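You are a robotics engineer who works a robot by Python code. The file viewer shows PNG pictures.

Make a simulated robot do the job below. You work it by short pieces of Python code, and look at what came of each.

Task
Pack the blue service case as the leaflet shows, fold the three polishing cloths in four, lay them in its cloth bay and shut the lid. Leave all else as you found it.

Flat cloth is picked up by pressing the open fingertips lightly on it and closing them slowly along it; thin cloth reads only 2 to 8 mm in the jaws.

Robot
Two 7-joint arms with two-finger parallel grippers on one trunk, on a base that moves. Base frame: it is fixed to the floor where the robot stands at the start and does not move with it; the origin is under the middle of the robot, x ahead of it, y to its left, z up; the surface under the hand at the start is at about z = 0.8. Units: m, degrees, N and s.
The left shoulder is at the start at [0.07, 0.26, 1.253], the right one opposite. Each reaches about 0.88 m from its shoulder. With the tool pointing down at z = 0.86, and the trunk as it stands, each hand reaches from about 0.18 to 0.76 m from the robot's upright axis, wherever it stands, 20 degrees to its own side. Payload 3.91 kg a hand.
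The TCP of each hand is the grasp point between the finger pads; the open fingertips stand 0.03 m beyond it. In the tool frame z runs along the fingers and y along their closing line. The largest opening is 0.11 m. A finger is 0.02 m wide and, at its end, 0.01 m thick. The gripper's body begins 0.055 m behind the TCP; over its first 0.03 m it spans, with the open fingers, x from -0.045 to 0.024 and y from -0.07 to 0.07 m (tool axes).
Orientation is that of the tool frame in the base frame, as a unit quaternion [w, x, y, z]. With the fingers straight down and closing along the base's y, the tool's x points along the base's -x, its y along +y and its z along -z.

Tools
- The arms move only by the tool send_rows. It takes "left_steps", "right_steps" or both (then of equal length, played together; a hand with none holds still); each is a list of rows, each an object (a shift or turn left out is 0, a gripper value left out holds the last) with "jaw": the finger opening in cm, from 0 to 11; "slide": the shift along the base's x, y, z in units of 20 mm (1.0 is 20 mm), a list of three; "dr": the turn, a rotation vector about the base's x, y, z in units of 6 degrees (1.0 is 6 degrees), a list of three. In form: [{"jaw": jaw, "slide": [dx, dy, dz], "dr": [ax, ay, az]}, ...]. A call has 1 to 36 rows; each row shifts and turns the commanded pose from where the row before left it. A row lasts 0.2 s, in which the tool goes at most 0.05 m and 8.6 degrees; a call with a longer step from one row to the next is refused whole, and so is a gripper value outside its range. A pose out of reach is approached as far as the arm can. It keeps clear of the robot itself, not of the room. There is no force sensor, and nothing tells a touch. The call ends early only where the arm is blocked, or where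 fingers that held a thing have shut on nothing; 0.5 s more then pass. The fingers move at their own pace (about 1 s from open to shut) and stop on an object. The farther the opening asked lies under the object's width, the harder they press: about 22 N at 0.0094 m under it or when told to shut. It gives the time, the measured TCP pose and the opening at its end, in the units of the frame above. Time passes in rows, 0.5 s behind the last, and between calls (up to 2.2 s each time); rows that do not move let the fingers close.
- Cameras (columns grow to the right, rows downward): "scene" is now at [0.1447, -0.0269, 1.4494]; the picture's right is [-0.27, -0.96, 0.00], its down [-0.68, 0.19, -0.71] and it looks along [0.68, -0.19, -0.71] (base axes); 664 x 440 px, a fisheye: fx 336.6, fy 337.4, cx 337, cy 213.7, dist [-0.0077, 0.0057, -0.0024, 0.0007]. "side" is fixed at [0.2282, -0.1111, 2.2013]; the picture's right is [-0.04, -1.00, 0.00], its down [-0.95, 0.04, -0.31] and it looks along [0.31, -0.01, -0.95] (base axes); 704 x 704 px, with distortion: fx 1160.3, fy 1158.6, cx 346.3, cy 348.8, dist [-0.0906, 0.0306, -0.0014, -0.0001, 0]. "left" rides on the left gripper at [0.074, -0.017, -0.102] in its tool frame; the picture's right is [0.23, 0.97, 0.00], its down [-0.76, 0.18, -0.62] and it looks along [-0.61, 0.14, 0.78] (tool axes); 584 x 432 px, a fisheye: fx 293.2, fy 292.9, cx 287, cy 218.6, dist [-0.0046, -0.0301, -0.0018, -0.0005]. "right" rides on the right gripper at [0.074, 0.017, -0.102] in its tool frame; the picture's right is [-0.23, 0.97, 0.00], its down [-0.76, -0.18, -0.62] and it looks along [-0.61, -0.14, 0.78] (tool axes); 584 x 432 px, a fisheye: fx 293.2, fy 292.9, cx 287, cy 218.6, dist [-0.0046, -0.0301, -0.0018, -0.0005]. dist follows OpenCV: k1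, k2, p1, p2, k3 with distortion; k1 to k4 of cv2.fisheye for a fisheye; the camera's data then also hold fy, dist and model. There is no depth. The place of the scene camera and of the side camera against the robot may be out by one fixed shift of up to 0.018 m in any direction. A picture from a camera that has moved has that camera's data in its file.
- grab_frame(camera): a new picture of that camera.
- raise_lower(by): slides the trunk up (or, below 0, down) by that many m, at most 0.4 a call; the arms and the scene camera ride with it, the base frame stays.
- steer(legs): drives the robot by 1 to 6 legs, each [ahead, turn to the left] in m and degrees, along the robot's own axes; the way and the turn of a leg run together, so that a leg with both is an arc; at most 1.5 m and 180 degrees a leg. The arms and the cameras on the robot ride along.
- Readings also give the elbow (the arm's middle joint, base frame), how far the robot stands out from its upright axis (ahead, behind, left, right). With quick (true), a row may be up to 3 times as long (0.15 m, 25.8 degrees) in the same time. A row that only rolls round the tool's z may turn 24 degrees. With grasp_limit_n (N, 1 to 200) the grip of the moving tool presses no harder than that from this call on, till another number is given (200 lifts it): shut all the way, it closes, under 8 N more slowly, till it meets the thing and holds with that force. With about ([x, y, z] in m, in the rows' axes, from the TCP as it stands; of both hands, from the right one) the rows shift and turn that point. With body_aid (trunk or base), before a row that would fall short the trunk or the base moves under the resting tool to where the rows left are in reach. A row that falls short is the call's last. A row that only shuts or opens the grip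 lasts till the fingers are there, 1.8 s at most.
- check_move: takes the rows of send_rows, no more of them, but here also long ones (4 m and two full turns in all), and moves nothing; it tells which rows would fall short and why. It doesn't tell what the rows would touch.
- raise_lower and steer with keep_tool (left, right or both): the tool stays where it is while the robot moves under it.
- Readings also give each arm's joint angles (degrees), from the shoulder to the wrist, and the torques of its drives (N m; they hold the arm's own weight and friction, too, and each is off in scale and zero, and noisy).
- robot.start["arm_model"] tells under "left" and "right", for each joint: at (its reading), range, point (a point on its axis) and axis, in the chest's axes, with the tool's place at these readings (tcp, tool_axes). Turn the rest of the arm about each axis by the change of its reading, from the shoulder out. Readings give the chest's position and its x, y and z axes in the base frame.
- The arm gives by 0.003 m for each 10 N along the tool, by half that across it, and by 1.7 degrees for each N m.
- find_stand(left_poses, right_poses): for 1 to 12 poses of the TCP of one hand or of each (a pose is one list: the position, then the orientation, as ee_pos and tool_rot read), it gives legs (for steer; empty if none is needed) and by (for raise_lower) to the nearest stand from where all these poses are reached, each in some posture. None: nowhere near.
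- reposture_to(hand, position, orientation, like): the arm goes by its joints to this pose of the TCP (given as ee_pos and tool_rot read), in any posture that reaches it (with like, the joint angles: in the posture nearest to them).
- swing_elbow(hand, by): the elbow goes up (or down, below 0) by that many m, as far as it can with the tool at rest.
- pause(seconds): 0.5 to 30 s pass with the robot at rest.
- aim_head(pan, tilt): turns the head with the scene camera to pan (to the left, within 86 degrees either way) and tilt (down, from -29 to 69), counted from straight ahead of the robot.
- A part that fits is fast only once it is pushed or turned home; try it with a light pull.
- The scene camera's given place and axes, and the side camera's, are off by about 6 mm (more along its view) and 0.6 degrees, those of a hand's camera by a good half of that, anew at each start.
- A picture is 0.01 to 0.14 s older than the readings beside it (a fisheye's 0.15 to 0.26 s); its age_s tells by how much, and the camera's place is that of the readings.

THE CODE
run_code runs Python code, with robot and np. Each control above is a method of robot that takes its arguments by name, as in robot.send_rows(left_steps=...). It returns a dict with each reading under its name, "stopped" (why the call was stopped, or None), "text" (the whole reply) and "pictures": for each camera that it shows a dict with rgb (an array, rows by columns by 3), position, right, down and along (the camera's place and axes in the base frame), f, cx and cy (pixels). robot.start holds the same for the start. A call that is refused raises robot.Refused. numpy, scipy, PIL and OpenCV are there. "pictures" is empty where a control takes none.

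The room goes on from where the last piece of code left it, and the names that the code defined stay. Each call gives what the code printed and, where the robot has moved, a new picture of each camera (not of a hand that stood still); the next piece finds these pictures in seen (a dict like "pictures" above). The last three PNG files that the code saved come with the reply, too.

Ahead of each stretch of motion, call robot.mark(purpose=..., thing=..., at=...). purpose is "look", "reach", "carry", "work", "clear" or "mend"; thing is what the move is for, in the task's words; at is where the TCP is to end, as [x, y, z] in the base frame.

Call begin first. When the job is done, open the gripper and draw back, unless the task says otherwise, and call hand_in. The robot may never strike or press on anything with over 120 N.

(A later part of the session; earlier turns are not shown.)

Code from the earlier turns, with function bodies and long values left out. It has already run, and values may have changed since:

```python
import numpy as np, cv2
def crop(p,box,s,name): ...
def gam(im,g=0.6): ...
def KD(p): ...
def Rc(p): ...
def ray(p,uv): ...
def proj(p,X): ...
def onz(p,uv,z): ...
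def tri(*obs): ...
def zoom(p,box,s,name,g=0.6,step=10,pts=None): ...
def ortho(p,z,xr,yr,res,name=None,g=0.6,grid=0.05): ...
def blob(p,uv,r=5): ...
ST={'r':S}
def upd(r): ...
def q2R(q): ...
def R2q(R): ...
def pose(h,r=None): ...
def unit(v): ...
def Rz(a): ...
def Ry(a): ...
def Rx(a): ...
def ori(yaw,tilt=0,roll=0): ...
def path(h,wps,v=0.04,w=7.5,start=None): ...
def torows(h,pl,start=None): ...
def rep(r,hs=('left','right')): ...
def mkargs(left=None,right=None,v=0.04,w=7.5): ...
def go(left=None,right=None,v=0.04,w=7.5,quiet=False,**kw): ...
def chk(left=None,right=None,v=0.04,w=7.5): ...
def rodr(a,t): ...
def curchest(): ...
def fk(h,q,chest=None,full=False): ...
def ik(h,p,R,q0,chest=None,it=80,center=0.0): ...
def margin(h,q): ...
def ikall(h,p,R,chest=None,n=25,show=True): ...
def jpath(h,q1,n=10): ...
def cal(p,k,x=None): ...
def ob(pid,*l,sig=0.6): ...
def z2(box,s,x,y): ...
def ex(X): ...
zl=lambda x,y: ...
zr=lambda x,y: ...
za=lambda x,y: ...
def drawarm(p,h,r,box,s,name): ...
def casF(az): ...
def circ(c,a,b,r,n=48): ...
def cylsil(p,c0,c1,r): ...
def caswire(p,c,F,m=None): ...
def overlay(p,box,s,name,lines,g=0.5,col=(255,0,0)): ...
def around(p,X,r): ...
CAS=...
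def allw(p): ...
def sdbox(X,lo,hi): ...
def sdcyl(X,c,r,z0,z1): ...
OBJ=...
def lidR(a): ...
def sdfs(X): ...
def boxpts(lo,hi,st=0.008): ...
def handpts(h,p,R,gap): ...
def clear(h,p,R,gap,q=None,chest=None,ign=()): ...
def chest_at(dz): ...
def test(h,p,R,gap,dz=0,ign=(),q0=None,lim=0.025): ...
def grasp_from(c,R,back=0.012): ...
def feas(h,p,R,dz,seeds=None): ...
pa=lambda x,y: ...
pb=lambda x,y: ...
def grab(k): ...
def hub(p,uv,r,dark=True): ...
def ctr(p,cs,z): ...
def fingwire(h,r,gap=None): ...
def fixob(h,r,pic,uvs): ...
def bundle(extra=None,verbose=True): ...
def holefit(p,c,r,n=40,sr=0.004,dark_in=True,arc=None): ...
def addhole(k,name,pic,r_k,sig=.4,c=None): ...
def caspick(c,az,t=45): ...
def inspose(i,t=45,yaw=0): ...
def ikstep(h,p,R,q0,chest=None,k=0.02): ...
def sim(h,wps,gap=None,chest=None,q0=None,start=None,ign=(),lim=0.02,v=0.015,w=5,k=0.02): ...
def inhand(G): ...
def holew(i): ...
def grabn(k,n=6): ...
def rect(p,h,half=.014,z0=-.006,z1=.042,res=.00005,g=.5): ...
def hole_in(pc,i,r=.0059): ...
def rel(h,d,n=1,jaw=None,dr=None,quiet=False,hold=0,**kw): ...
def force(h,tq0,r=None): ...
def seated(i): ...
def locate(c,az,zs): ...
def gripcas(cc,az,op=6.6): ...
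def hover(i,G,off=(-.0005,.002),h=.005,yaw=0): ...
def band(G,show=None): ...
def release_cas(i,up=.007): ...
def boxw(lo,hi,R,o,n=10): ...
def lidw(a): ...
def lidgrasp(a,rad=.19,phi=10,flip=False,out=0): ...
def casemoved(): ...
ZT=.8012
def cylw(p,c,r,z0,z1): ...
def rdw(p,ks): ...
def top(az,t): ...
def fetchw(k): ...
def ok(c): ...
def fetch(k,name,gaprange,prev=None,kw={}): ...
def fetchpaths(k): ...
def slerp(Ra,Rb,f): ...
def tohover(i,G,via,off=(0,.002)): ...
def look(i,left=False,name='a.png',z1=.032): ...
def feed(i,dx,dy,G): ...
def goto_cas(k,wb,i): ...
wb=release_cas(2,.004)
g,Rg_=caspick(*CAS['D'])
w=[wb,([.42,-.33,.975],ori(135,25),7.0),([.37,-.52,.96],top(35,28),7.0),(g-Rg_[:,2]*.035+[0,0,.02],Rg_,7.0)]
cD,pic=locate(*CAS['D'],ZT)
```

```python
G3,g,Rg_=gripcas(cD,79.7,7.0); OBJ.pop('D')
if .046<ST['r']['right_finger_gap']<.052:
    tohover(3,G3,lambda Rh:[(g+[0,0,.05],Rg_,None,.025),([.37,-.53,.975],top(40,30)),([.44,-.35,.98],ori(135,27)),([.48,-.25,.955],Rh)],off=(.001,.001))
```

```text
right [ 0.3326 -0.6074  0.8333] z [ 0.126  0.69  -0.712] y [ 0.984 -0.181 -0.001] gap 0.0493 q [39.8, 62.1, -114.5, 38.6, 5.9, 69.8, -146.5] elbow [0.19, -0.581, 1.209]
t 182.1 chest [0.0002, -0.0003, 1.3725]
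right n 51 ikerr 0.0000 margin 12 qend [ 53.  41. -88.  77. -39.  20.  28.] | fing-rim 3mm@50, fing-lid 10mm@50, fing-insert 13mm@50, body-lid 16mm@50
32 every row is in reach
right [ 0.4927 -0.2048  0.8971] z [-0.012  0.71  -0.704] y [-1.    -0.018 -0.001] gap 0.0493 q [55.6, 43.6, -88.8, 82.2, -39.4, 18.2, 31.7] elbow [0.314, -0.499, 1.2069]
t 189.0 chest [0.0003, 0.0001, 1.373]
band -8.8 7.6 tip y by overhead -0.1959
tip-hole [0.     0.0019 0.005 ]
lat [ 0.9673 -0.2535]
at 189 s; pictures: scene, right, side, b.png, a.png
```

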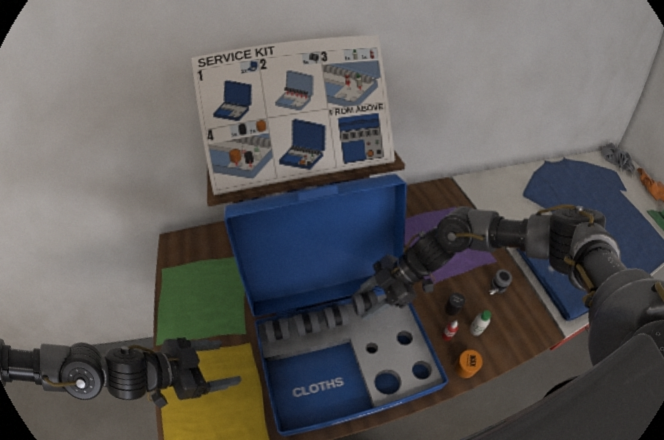

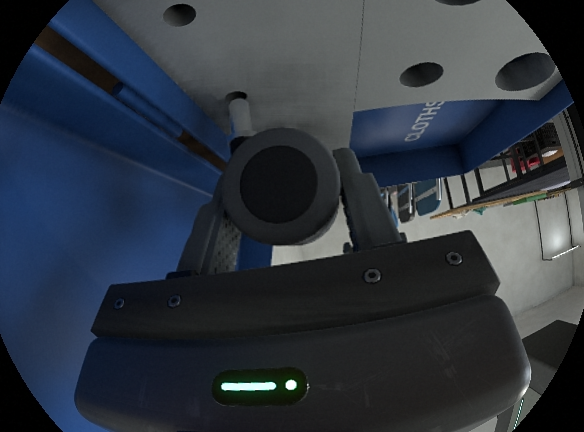

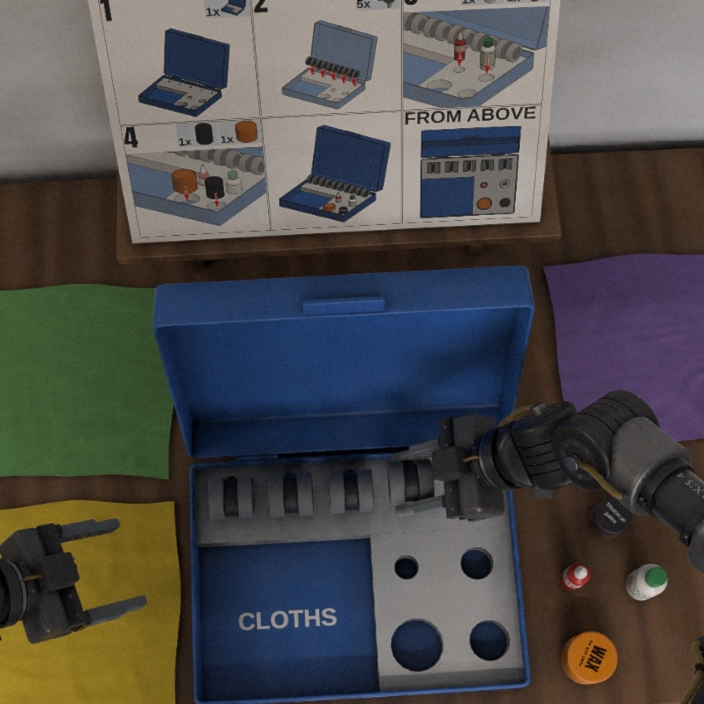

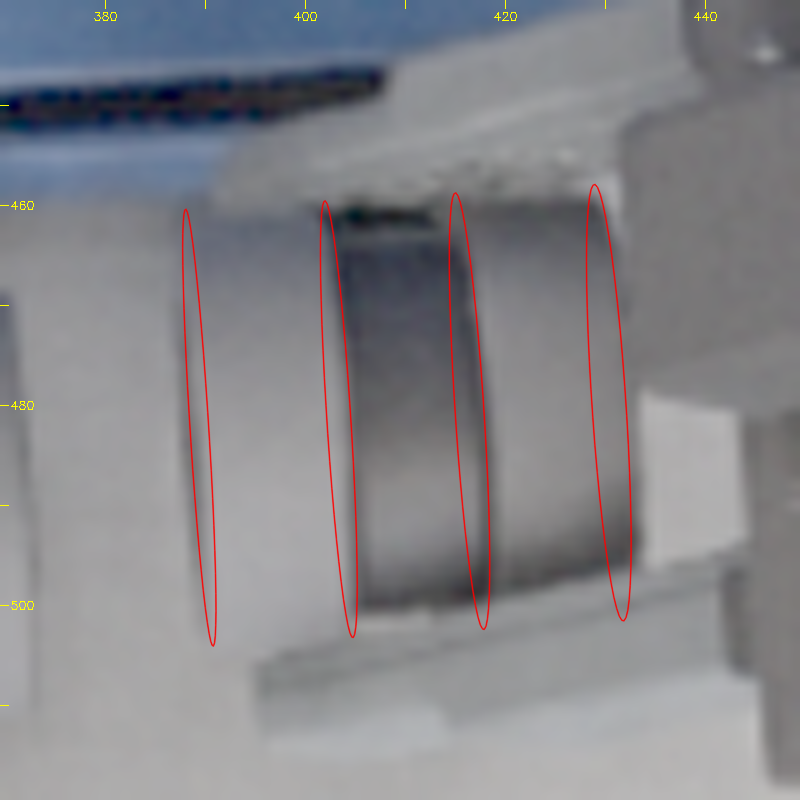

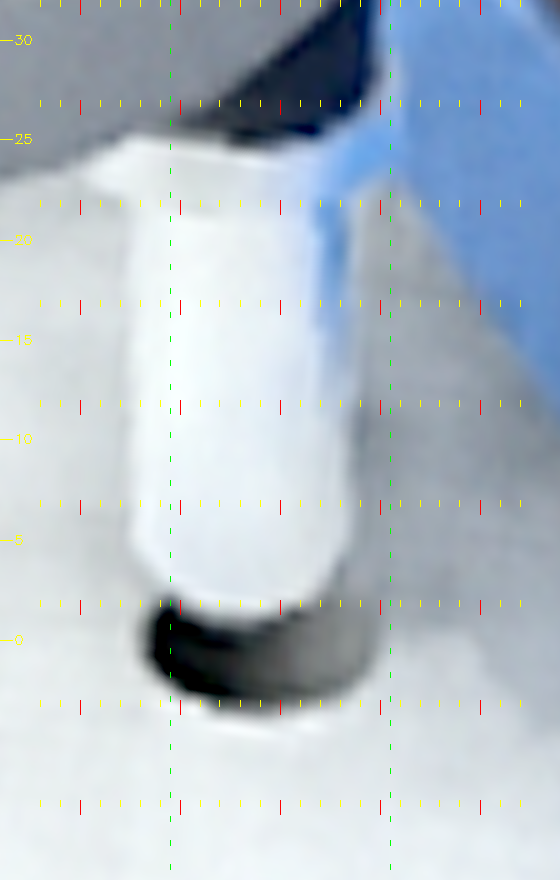

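```python
feed(3,.0004,-.0019,G3)
```

```text
band -8.9 7.4 tip y by overhead -0.1983
y err -0.00046554061672196556
in [ 0.0002  0.001  -0.0139] [-1.7 -1.9  2.4] None
seat -0.02429999999999999 [ -1.3   0.2 -12.7] [ 0.4934 -0.2066  0.8728]
at 192 s; pictures: scene, right, side, b.png
```

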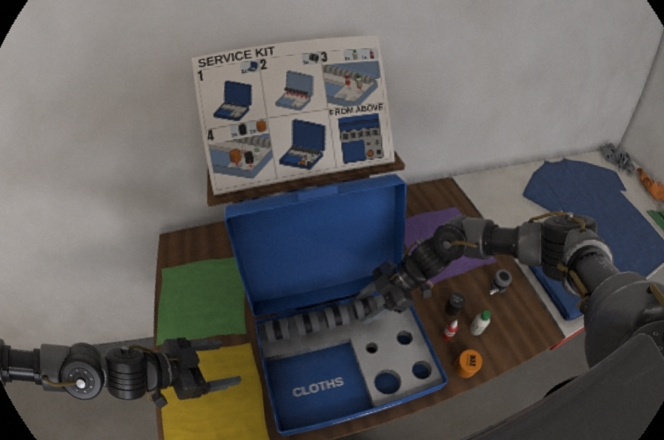

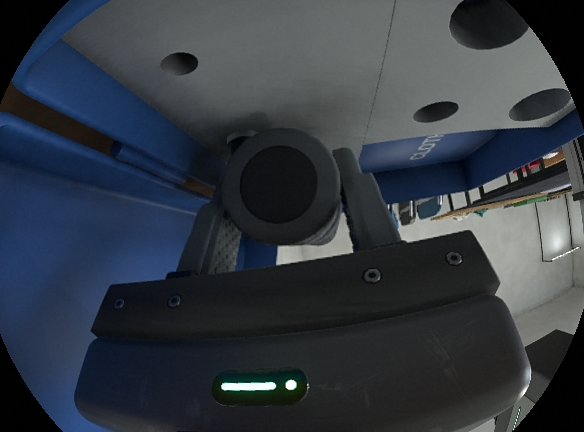

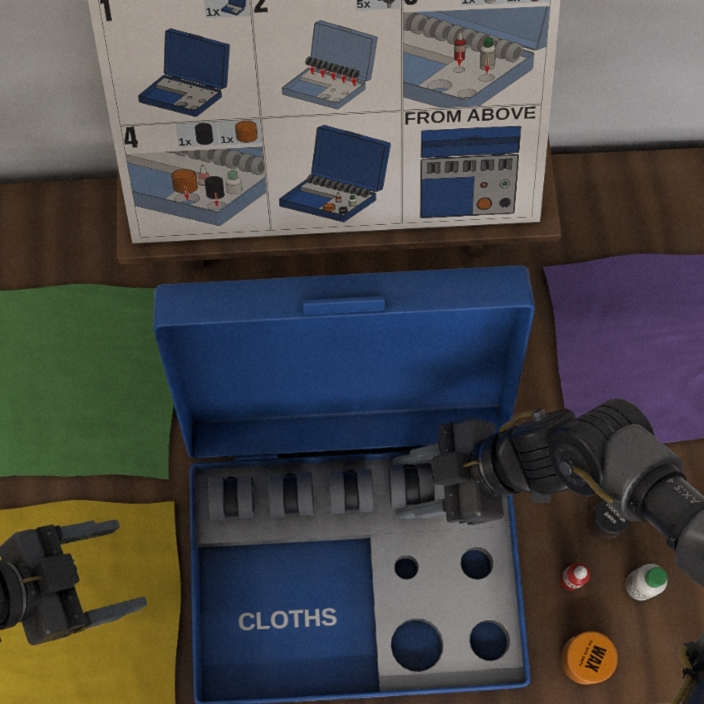

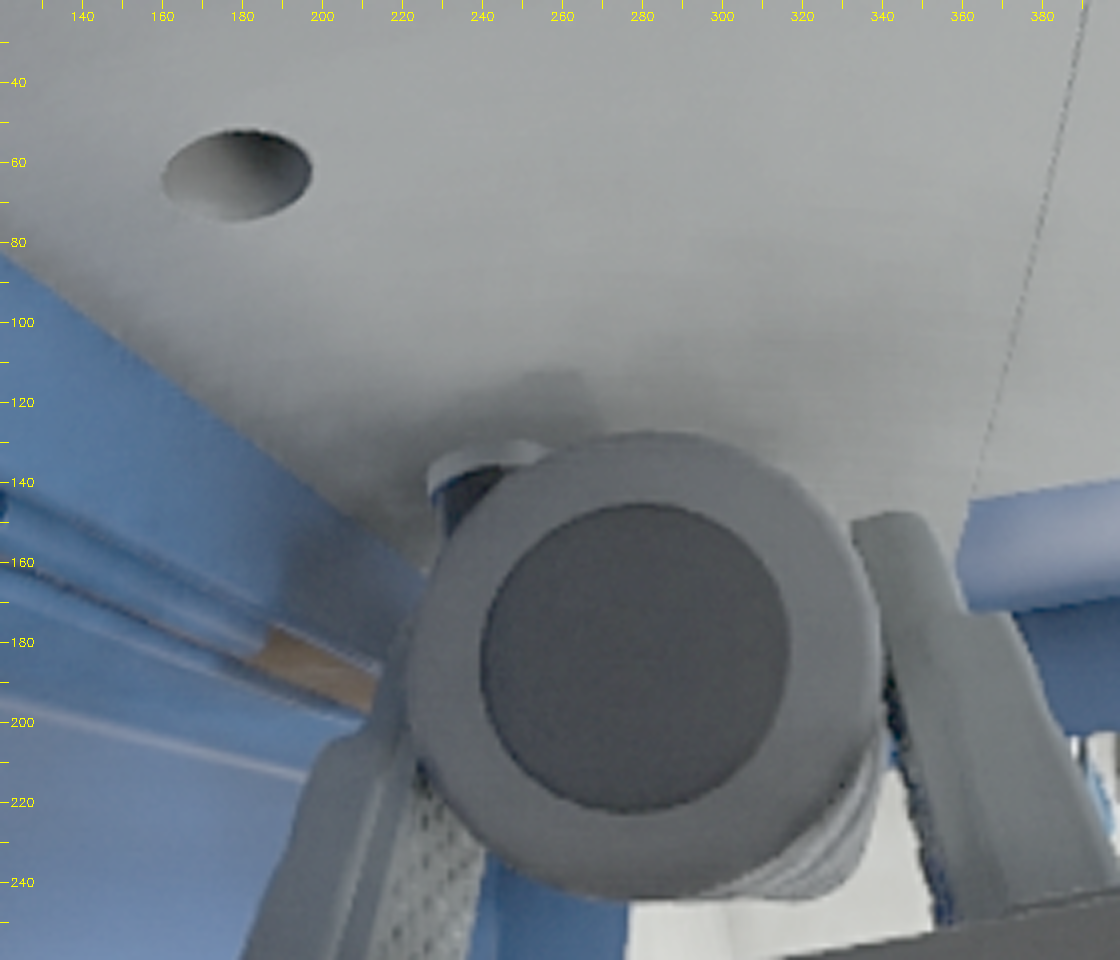

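```python
hb=holefit(pic,[*CAS['E'][0][:2],ZT+.0478],.016,sr=.006); cE=hb[0]-[0,0,.0238]; tip=onz(pic,(412,64),cE[2]); azE=np.degrees(np.arctan2(*(tip-cE)[1::-1]))-np.degrees(np.arctan2(.019,.055)); print(hb,azE,np.linalg.norm(tip-cE))
CAS['E']=(cE,azE)
wb=release_cas(3,.005)
g,Rg_=caspick(*CAS['E'])
w=[wb,([.44,-.36,.975],ori(135,25),7.0),([.45,-.54,.95],top(30,25),7.0)]
sim('right',w)
if ok(chk(right=w,w=8.3)):
    robot.mark(purpose='reach',thing='caster 5 of 5',at=g.tolist()); r=go(right=w,w=8.3)
    r=upd(robot.raise_lower(by=-0.15,keep_tool='both')); rep(r)
    w=[(g-Rg_[:,2]*.025+[0,0,.03],Rg_,7.0)]
    sim('right',w+[(g,Rg_)],ign=('E',)); c=chk(right=w+[(g,Rg_,None,.015)],w=8.3)
```

```text
(array([ 0.4689, -0.6047,  0.849 ]), np.float64(0.016070777331522543), np.float64(7.805893197000528e-05)) 94.33137666187274 0.05762071734339711
right n 32 ikerr 0.0000 margin 15 qend [  71.   79. -107.   94.  -30.    1. -107.] | fing-c3 -3mm@0, fing-rim 6mm@0, fing-lid 11mm@0, body-lid 18mm@0
20 every row is in reach
right [ 0.45   -0.5409  0.9501] z [ 0.37   0.216 -0.904] y [ 0.508 -0.861  0.002] gap 0.0702 q [76.7, 78.4, -114.8, 94.2, -28.0, 1.8, -106.6] elbow [0.168, -0.625, 1.336]
t 197.5 chest [0.0005, 0.0002, 1.3728]
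left [0.3999 0.1402 0.9405] z [ 0.259 -0.718 -0.646] y [ 0.941  0.339 -0.001] gap 0.0799 q [85.9, 55.1, -116.7, 135.7, -16.0, -19.5, 76.3] elbow [0.308, 0.555, 1.192]
right [ 0.4498 -0.5406  0.9507] z [ 0.37   0.216 -0.904] y [ 0.506 -0.863  0.001] gap 0.0702 q [98.8, 86.9, -106.0, 105.3, -58.2, 3.8, -101.6] elbow [0.121, -0.636, 1.222]
t 200.4 chest [0.0002, -0.0002, 1.223]
right n 18 ikerr 0.0010 margin 0 qend [  70.   52. -140.   24.   -7.   93. -152.] | fing-table 4mm@17
13 every row is in reach
at 200 s; pictures: scene, right, side
```

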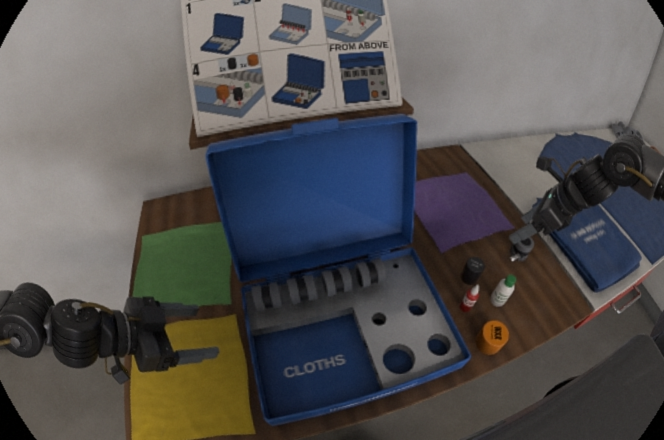

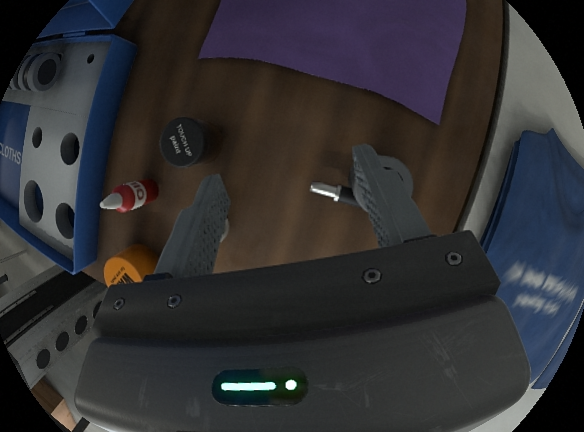

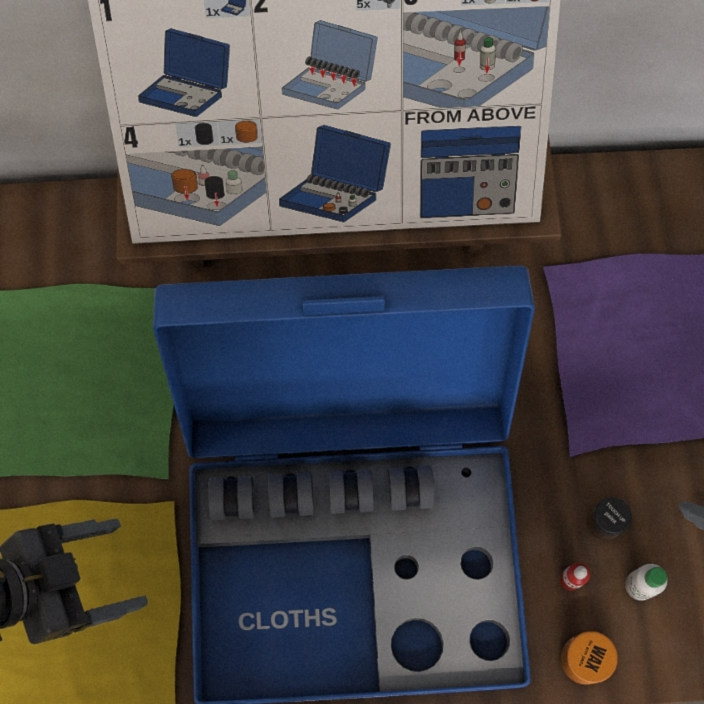

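```python
P12=dict(seen)
r=go(right=w,w=8.3)
cE,pic=locate(*CAS['E'],ZT)
```

```text
right [ 0.4704 -0.6306  0.8802] z [-0.06   0.707 -0.704] y [ 0.997  0.079 -0.005] gap 0.0702 q [77.7, 52.8, -146.6, 23.6, -15.4, 97.2, -158.7] elbow [0.301, -0.551, 1.146]
t 202.6 chest [-0.0004, -0.0006, 1.223]
hub (array([ 0.4673, -0.6065,  0.849 ]), np.float64(0.01590973165148841), np.float64(8.411398546535366e-05)) shift [-0.0016 -0.0018]
at 203 s; pictures: scene, right, side, a.png
```

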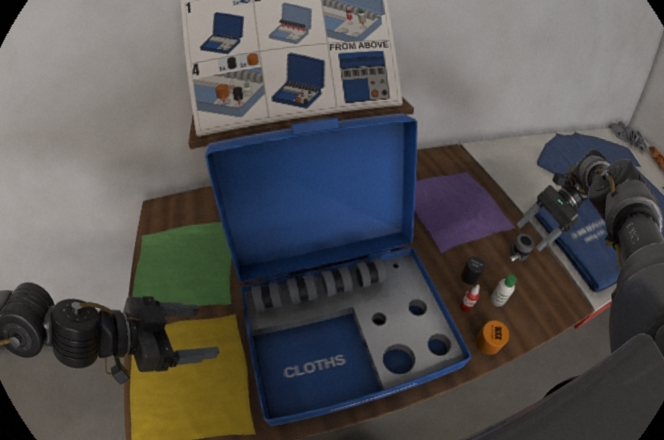

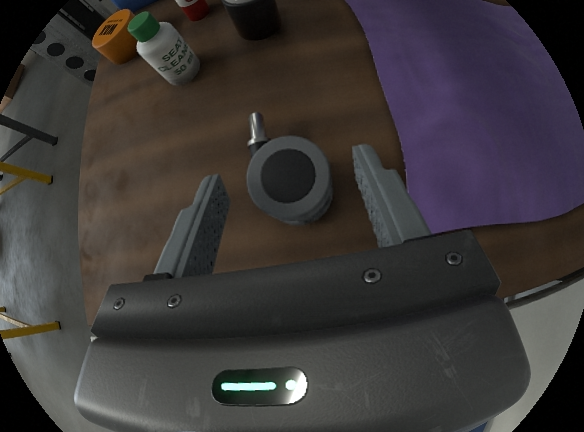

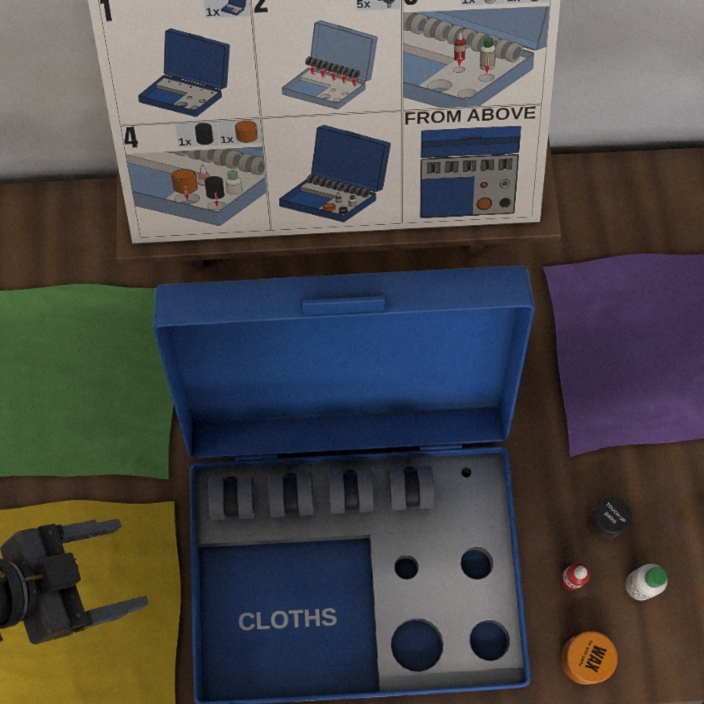

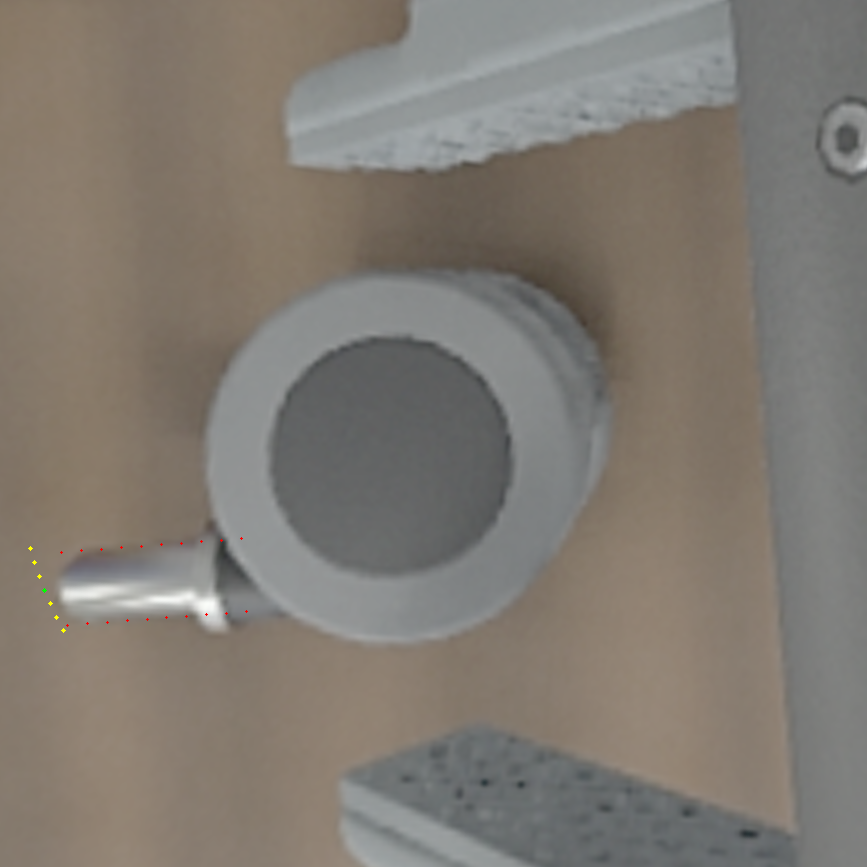

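```python
G4,g,Rg_=gripcas(cE,94.2,7.0); OBJ.pop('E')
if .046<ST['r']['right_finger_gap']<.052:
    tohover(4,G4,lambda Rh:[(g+[-.005,.01,.05],Rg_,None,.025),([.45,-.54,.96],top(35,26)),([.44,-.39,.98],ori(135,27)),([.475,-.30,.955],Rh)],off=(.0012,.0003))
```

```text
right [ 0.468  -0.6149  0.8343] z [-0.045  0.705 -0.708] y [0.998 0.066 0.003] gap 0.0493 q [71.7, 53.5, -140.7, 26.3, -4.8, 91.0, -149.9] elbow [0.291, -0.553, 1.124]
t 204.3 chest [0.0001, -0.0001, 1.2223]
right n 53 ikerr 0.0082 margin 0 qend [  76.   57. -100.   95.  -41.   27.   41.] | fing-rim 2mm@52, body-lid 5mm@52, fing-lid 9mm@52, fing-insert 12mm@52
34 right hand would fall short: row 5, 6, 7, 8, 9, 10, 11, 12, 13, 14, 15, 16, 17, 18, 19, 20, 21, 22, 23, 24, 25, 26, 27, 28, 29 (row 5: joint 3, 5 at its end (1 is at the shoulder); short by 0.007 m and 4.0 degrees; another posture of the arm reaches the last pose; with body_aid the robot looks for a place from which the rows are in reach)
at 204 s; pictures: scene, right, side
```

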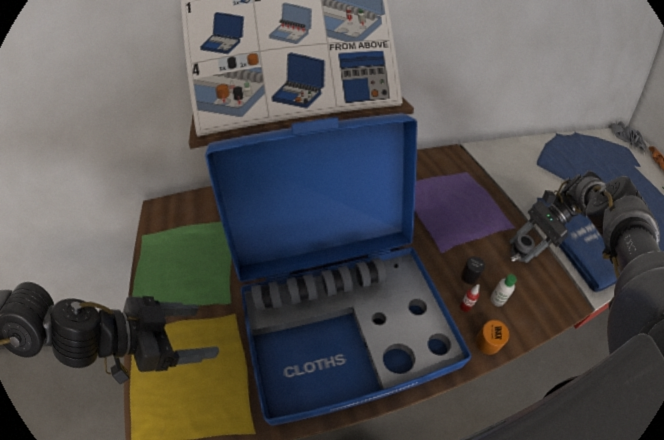

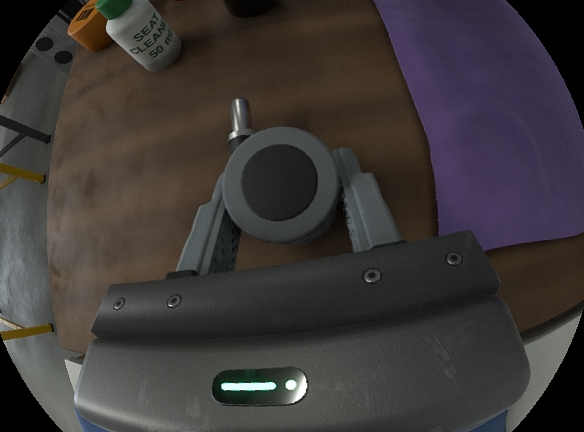

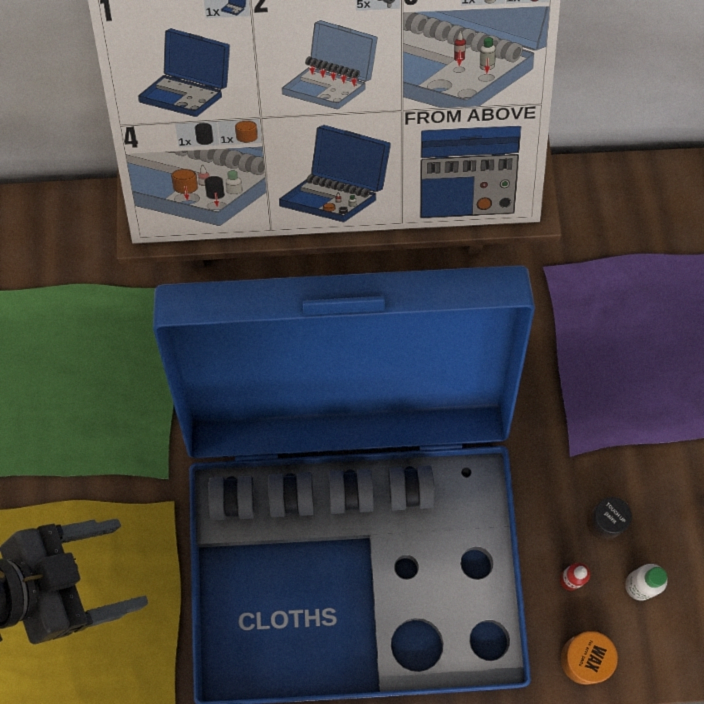

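```python
ph,Rh=hover(4,G4,off=(.0012,.0003))
tail=[([.44,-.39,.98],ori(135,27)),([.475,-.30,.955],Rh),(ph+[-.004,-.004,.024],Rh),(ph,Rh,None,.012)]
cands={'a':[(g+[0,0,.02],Rg_,None,.02),([.462,-.605,.875],top(60,44)),([.45,-.56,.94],top(20,30))],
'b':[(g+[0,0,.02],Rg_,None,.02),([.45,-.57,.88],top(70,44)),([.44,-.55,.93],top(25,35))],
'c':[(g+[0,0,.02],Rg_,None,.02),([.466,-.61,.87],top(40,44)),([.45,-.56,.94],top(5,30))]}
for k,w in cands.items():
    print(k); sim('right',w+tail,k=0); c=robot.check_move(**mkargs(None,w+tail[:1],.04,8.3)[0]); print(c['text'])
```

```text
a
right n 50 ikerr 0.0000 margin 2 qend [  83.   57. -107.   98.  -39.   28.   45.] | body-lid 12mm@49, fing-lid 16mm@49, fing-rim 17mm@49
every row is in reach
b
right n 51 ikerr 0.0000 margin 0 qend [  86.   57. -110.   98.  -36.   29.   46.] | body-lid 12mm@50, fing-lid 16mm@50, fing-rim 17mm@50
every row is in reach
c
right n 51 ikerr 0.0000 margin 1 qend [ 77.  58. -96.  97. -45.  27.  42.] | body-lid 12mm@50, fing-lid 16mm@50, fing-rim 17mm@50
every row is in reach
at 204 s; pictures: scene, side
```

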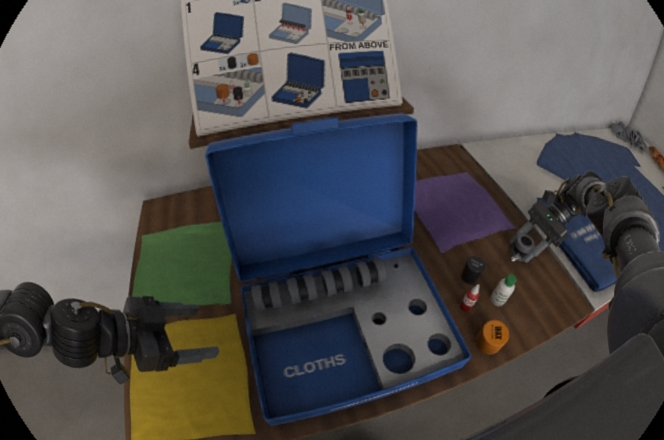

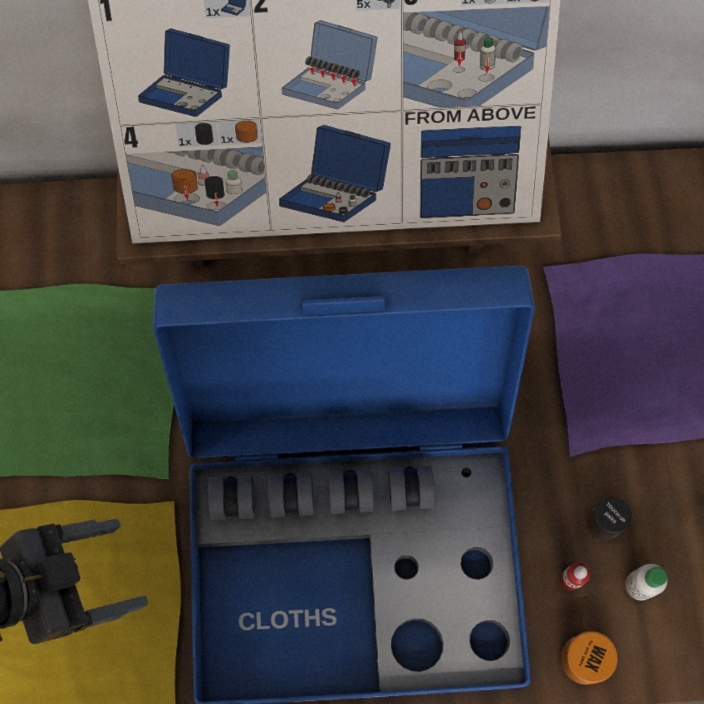

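```python
tohover(4,G4,lambda Rh:cands['a']+[([.44,-.39,.98],ori(135,27)),([.475,-.30,.955],Rh)],off=(.0012,.0003))
```

```text
right n 52 ikerr 0.0000 margin 1 qend [  76.   57. -100.   95.  -41.   27.   41.] | fing-rim 2mm@51, body-lid 5mm@51, fing-lid 9mm@51, fing-insert 12mm@51
34 every row is in reach
right [ 0.4959 -0.2765  0.8956] z [-0.02   0.709 -0.705] y [-1.    -0.02   0.008] gap 0.0493 q [82.3, 57.4, -105.8, 97.5, -38.8, 28.2, 44.2] elbow [0.296, -0.563, 1.185]
t 211.7 chest [0.0001, -0.0002, 1.2245]
band -9.2 6.8 tip y by overhead -0.2658
tip-hole [0.0007 0.002  0.0036]
lat [ 0.9729 -0.2312]
at 212 s; pictures: scene, right, side, b.png, a.png
```

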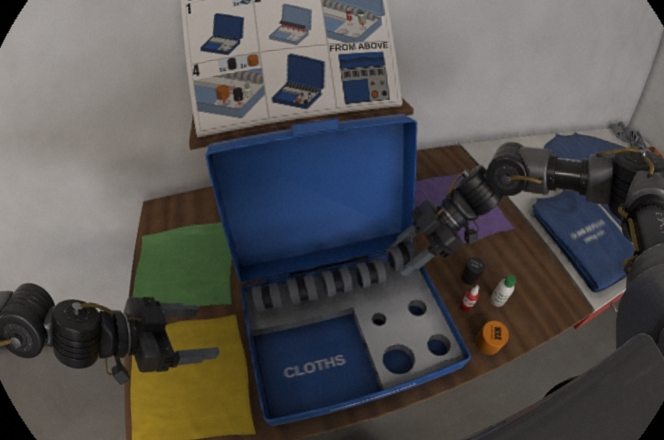

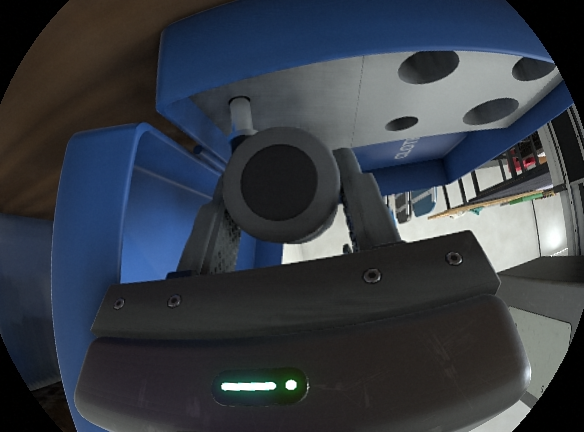

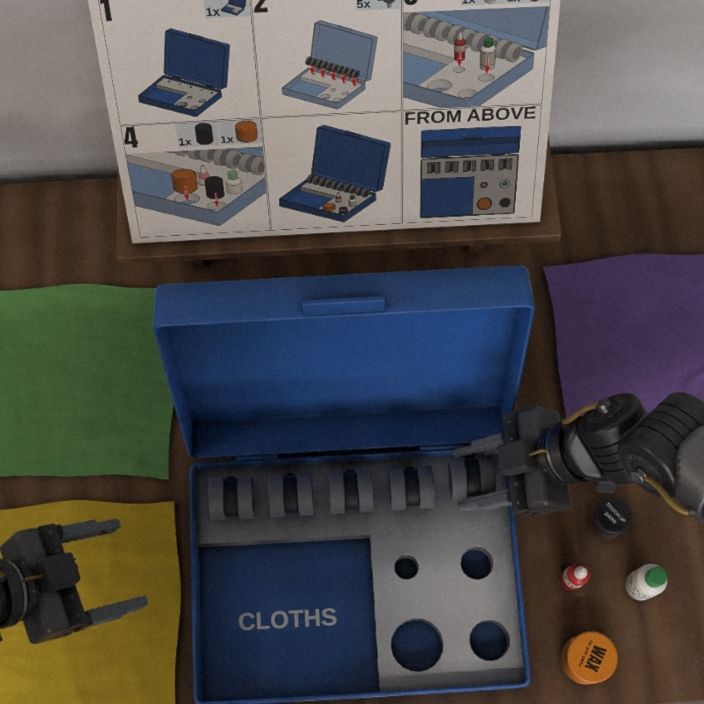

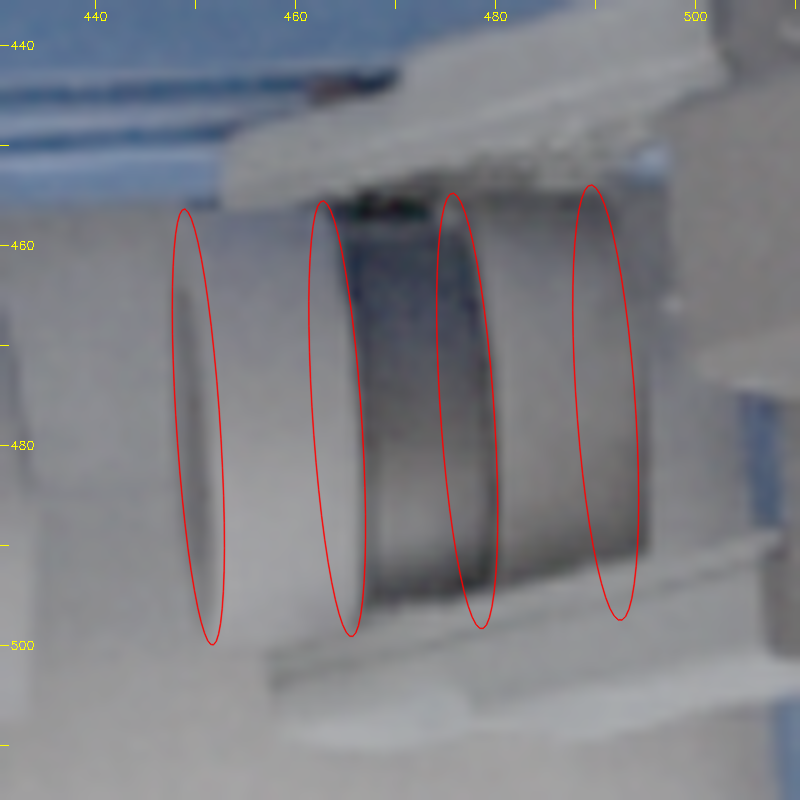

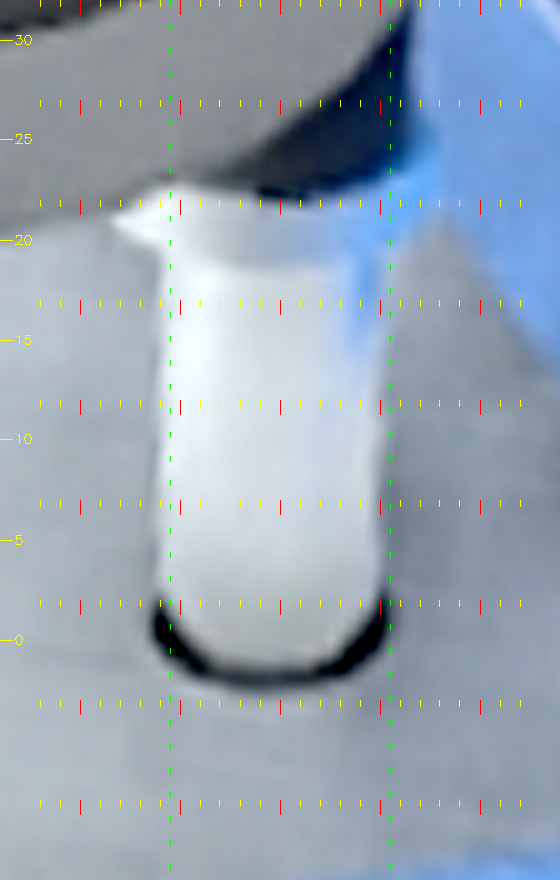

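```python
robot.mark(purpose='work',thing='caster 5 of 5 into its hole',at=(pose('right')[0]+[0,-.0015,-.022]).tolist())
pb=pose('right')[0]; tq=np.array(ST['r']['right_joint torques'])
r=upd(robot.send_rows(right_steps=[{'slide':[-.0005/.02,-.0015/.02,-.001/.02]}]+[{'slide':[0,0,-.0035/.02]}]*3)); d=pose('right')[0]-pb; F=force('right',tq); print(d,F)
if d[2]<-.0095 and F[2]>-4.5:
    r=rel('right',[0,0,-.0145],3); print(pose('right')[0]-pb,force('right',tq))
zoom(grabn('right',3),(120,20,400,260),4,'b.png',g=.45);
```

```text
[-0.0005 -0.0013 -0.0112] [ 0.1 -0.8 -0.7]
right [ 0.4961 -0.2776  0.874 ] z [-0.018  0.712 -0.702] y [-1.    -0.021  0.003] gap 0.0493 q [79.4, 56.4, -106.1, 95.0, -37.0, 28.2, 42.0] elbow [0.299, -0.559, 1.173]
t 213.9 chest [-0.0011, 0.0004, 1.2247]
[ 0.0002 -0.0011 -0.0216] [-2.5 -1.2 -5. ]
at 214 s; pictures: scene, right, side, b.png
```

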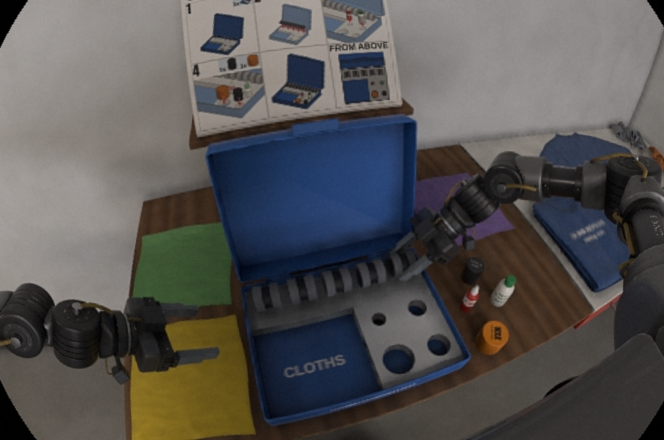

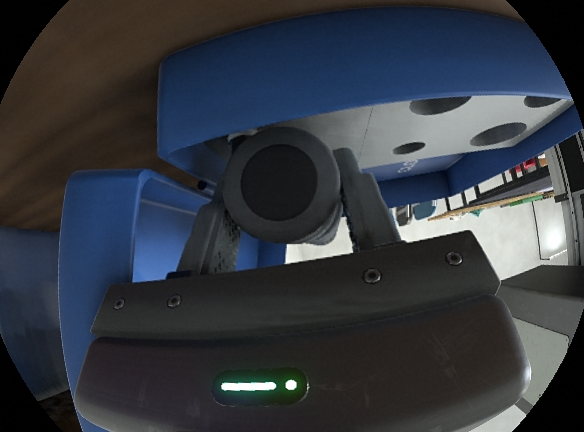

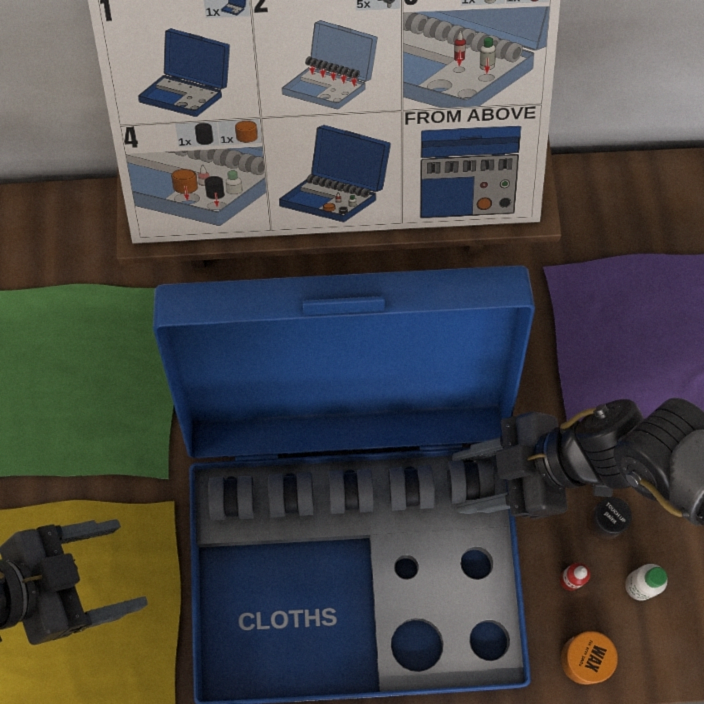

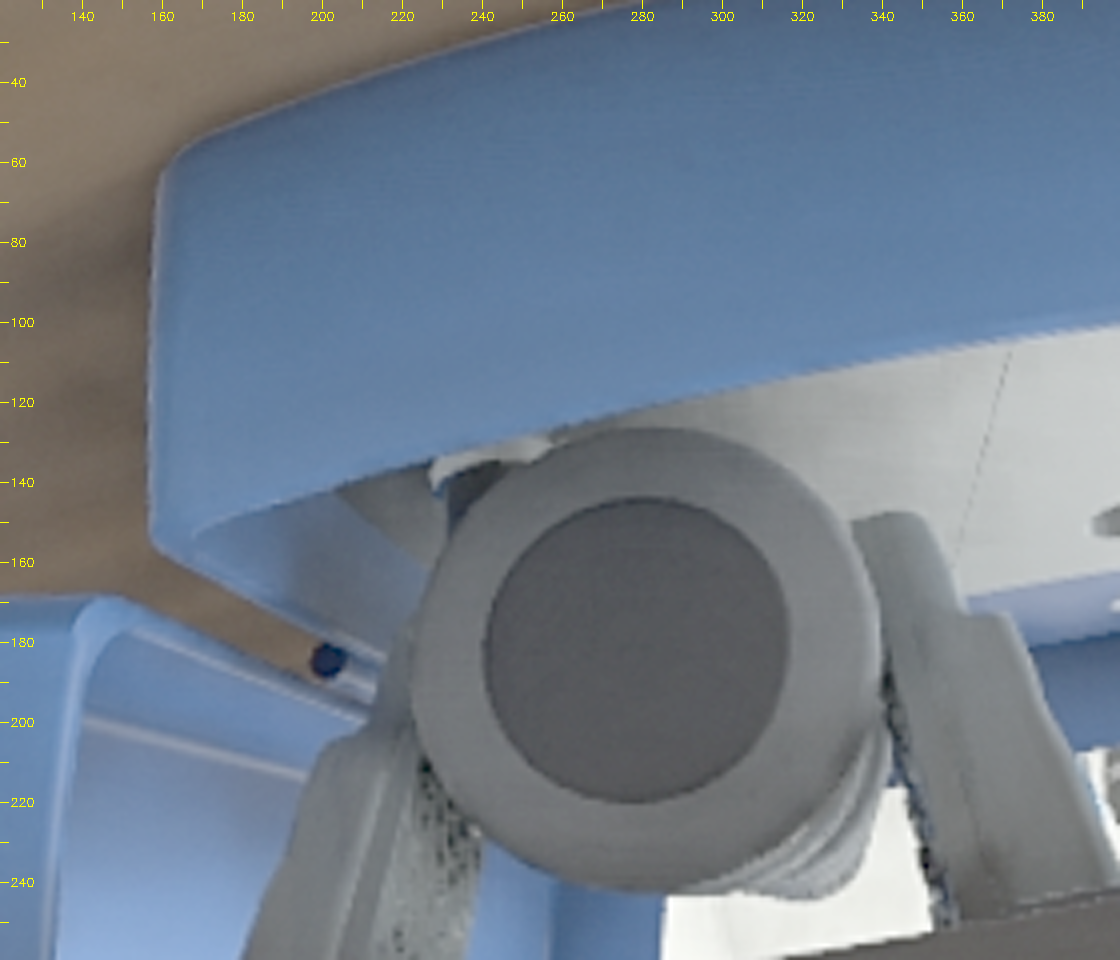

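```python
wb=release_cas(4,.004)
wb=(wb[0]+[-.0005,0,0],)+wb[1:]
w=[wb,([.45,-.36,.95],ori(90,35),6.0),([.40,-.44,.945],ori(90,15),6.0)]
sim('right',w)
if ok(chk(right=w,w=8)):
    robot.mark(purpose='reach',thing='seat cleaner bottle',at=[.372,-.47,.863]); r=go(right=w,w=8)
    r=upd(robot.raise_lower(by=0.15,keep_tool='both')); rep(r)
for p_,y_ in (([.372,-.47,.863],90),([.29,-.395,.86],90),([.29,-.395,.86],135),([.3136,-.197,.863],90),([.3136,-.197,.863],135),([.3136,-.197,.93],135),([.315,-.281,.863],90),([.404,-.19,.865],90)):
    test('right',p_,ori(y_),.066,0,ign=('cln','wax'),lim=.012)
```

```text
right n 16 ikerr 0.0000 margin 10 qend [  98.   76. -104.  115.  -74.   11.   40.] | fing-c4 -2mm@0, fing-rim 8mm@0, fing-lid 11mm@0, body-lid 13mm@0
8 every row is in reach
right [ 0.3991 -0.4402  0.9459] z [ 0.007  0.251 -0.968] y [-1.     0.002 -0.007] gap 0.0605 q [101.5, 75.7, -108.5, 115.7, -72.4, 10.4, 40.4] elbow [0.191, -0.62, 1.238]
t 217.2 chest [-0.0001, -0.0002, 1.2236]
left [0.3997 0.1404 0.9395] z [ 0.259 -0.72  -0.644] y [ 0.941  0.339 -0.001] gap 0.0799 q [63.9, 48.9, -119.1, 116.4, 0.8, -14.7, 55.5] elbow [0.305, 0.528, 1.241]
right [ 0.3996 -0.4403  0.9445] z [ 0.006  0.252 -0.968] y [-1.     0.002 -0.005] gap 0.0605 q [82.7, 68.5, -118.6, 103.4, -47.8, 2.0, 31.8] elbow [0.231, -0.602, 1.338]
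t 220.1 chest [0.0003, -0.0001, 1.3733]
right [ 0.372 -0.47   0.863] err 0.000 [ 48.  65. -85.  97. -58. -20.  26.] m 26 | 
right [ 0.29  -0.395  0.86 ] err 0.000 [ 41.  65. -86. 116. -58. -35.  40.] m 26 | 
right [ 0.29  -0.395  0.86 ] err 0.000 [ 41.  65. -86. 116. -58. -35.  -5.] m 26 | 
right [ 0.314 -0.197  0.863] err 0.000 [  62.   29. -112.  117.  -68.  -37.   85.] m 16 | fing-rim 2, fing-insert 3
right [ 0.314 -0.197  0.863] err 0.000 [  63.   29. -112.  117.  -68.  -37.   40.] m 16 | fing-insert 3, fing-rim 7
right [ 0.314 -0.197  0.93 ] err 0.000 [  76.   26. -119.  129.  -69.  -32.   55.] m 15 | 
right [ 0.315 -0.281  0.863] err 0.000 [  57.   45. -104.  118.  -66.  -37.   67.] m 18 | fing-rim 2, fing-insert 3
right [ 0.404 -0.19   0.865] err 0.000 [  66.   27. -107.  102.  -66.  -27.   72.] m 18 | fing-insert 5
at 220 s; pictures: scene, right, side
```

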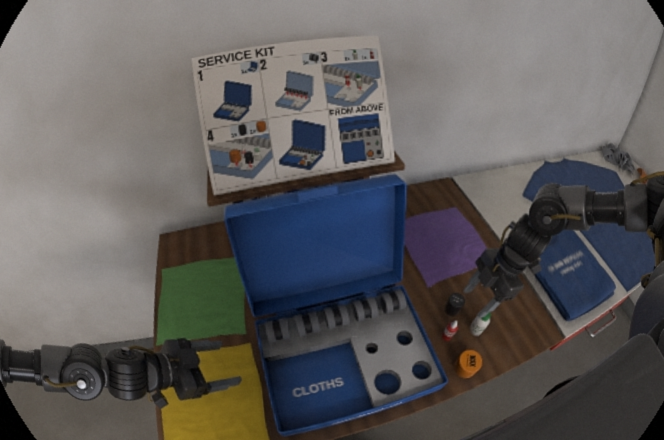

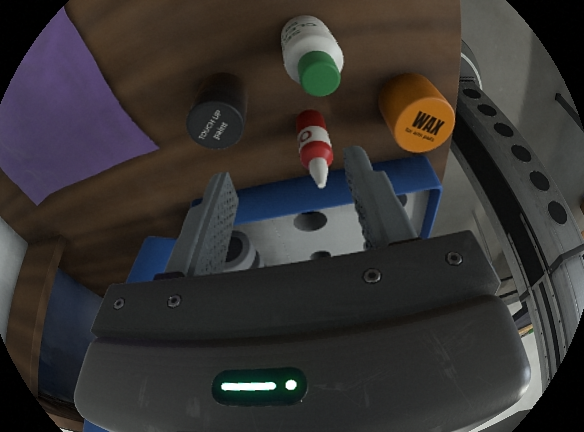

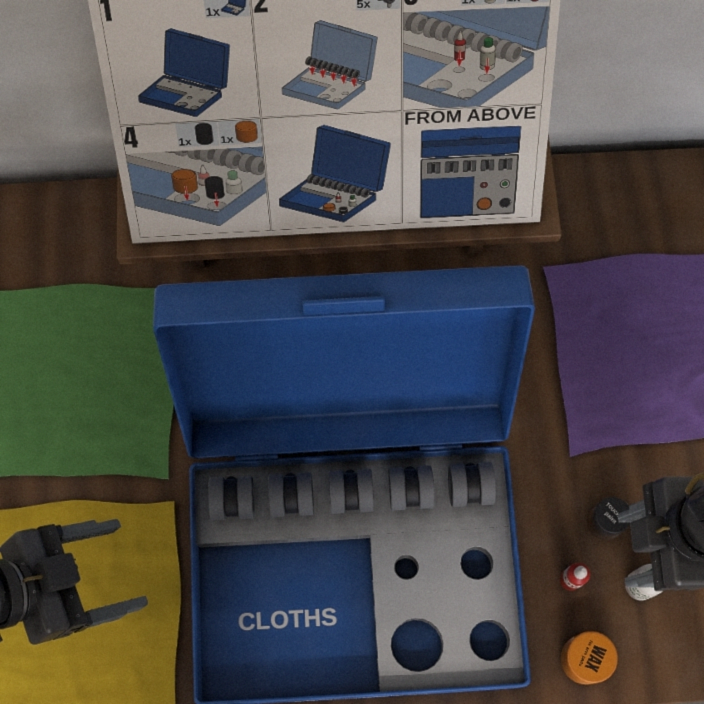

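```python
P13={'right':grabn('right',3)}; R13=cal(P13['right'],'right'); S12=cal(P12['side'],'side')
RD={'wax':[(.29,-.395),[(.029,0,.045)]],'cln':[(.372,-.47),[(.0183,0,.06),(.0105,.066,.083)]],'oil':[(.385,-.385),[(.0132,0,.051),(.0075,.056,.058),(.003,.081,.083)]],'paint':[(.452,-.435),[(.0221,0,.046)]]}
for k,rr,zt,dk in (('wax',.0285,.045,False),('paint',.0215,.046,True),('cln',.0105,.083,True)):
    print(k,[holefit(p_,[*RD[k][0],ZT+zt],rr,dark_in=dk,sr=.003) for p_ in (S12,R13)])
overlay(S12,(550,485,680,695),5,'a.png',rdw(S12,RD),g=.45)
overlay(R13,(180,5,465,200),4.5,'b.png',rdw(R13,RD),g=.45);
```

```text
wax [(array([ 0.2893, -0.3945,  0.8462]), np.float64(0.028706804820883648), np.float64(0.000139046309470061)), (array([ 0.2906, -0.3962,  0.8462]), np.float64(0.028001944424576108), np.float64(0.00019985378131634653))]
paint [(array([ 0.4521, -0.4357,  0.8472]), np.float64(0.020835961940826007), np.float64(0.0005864766213368022)), (array([ 0.4523, -0.4329,  0.8472]), np.float64(0.021010221567662975), np.float64(0.00020260201616523373))]
cln [(array([ 0.3719, -0.466 ,  0.8842]), np.float64(0.011663609776722964), np.float64(0.0005170931958907157)), (array([ 0.3749, -0.4718,  0.8842]), np.float64(0.012119089188043738), np.float64(0.0007176127783980052))]
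at 220 s; pictures: a.png, b.png
```

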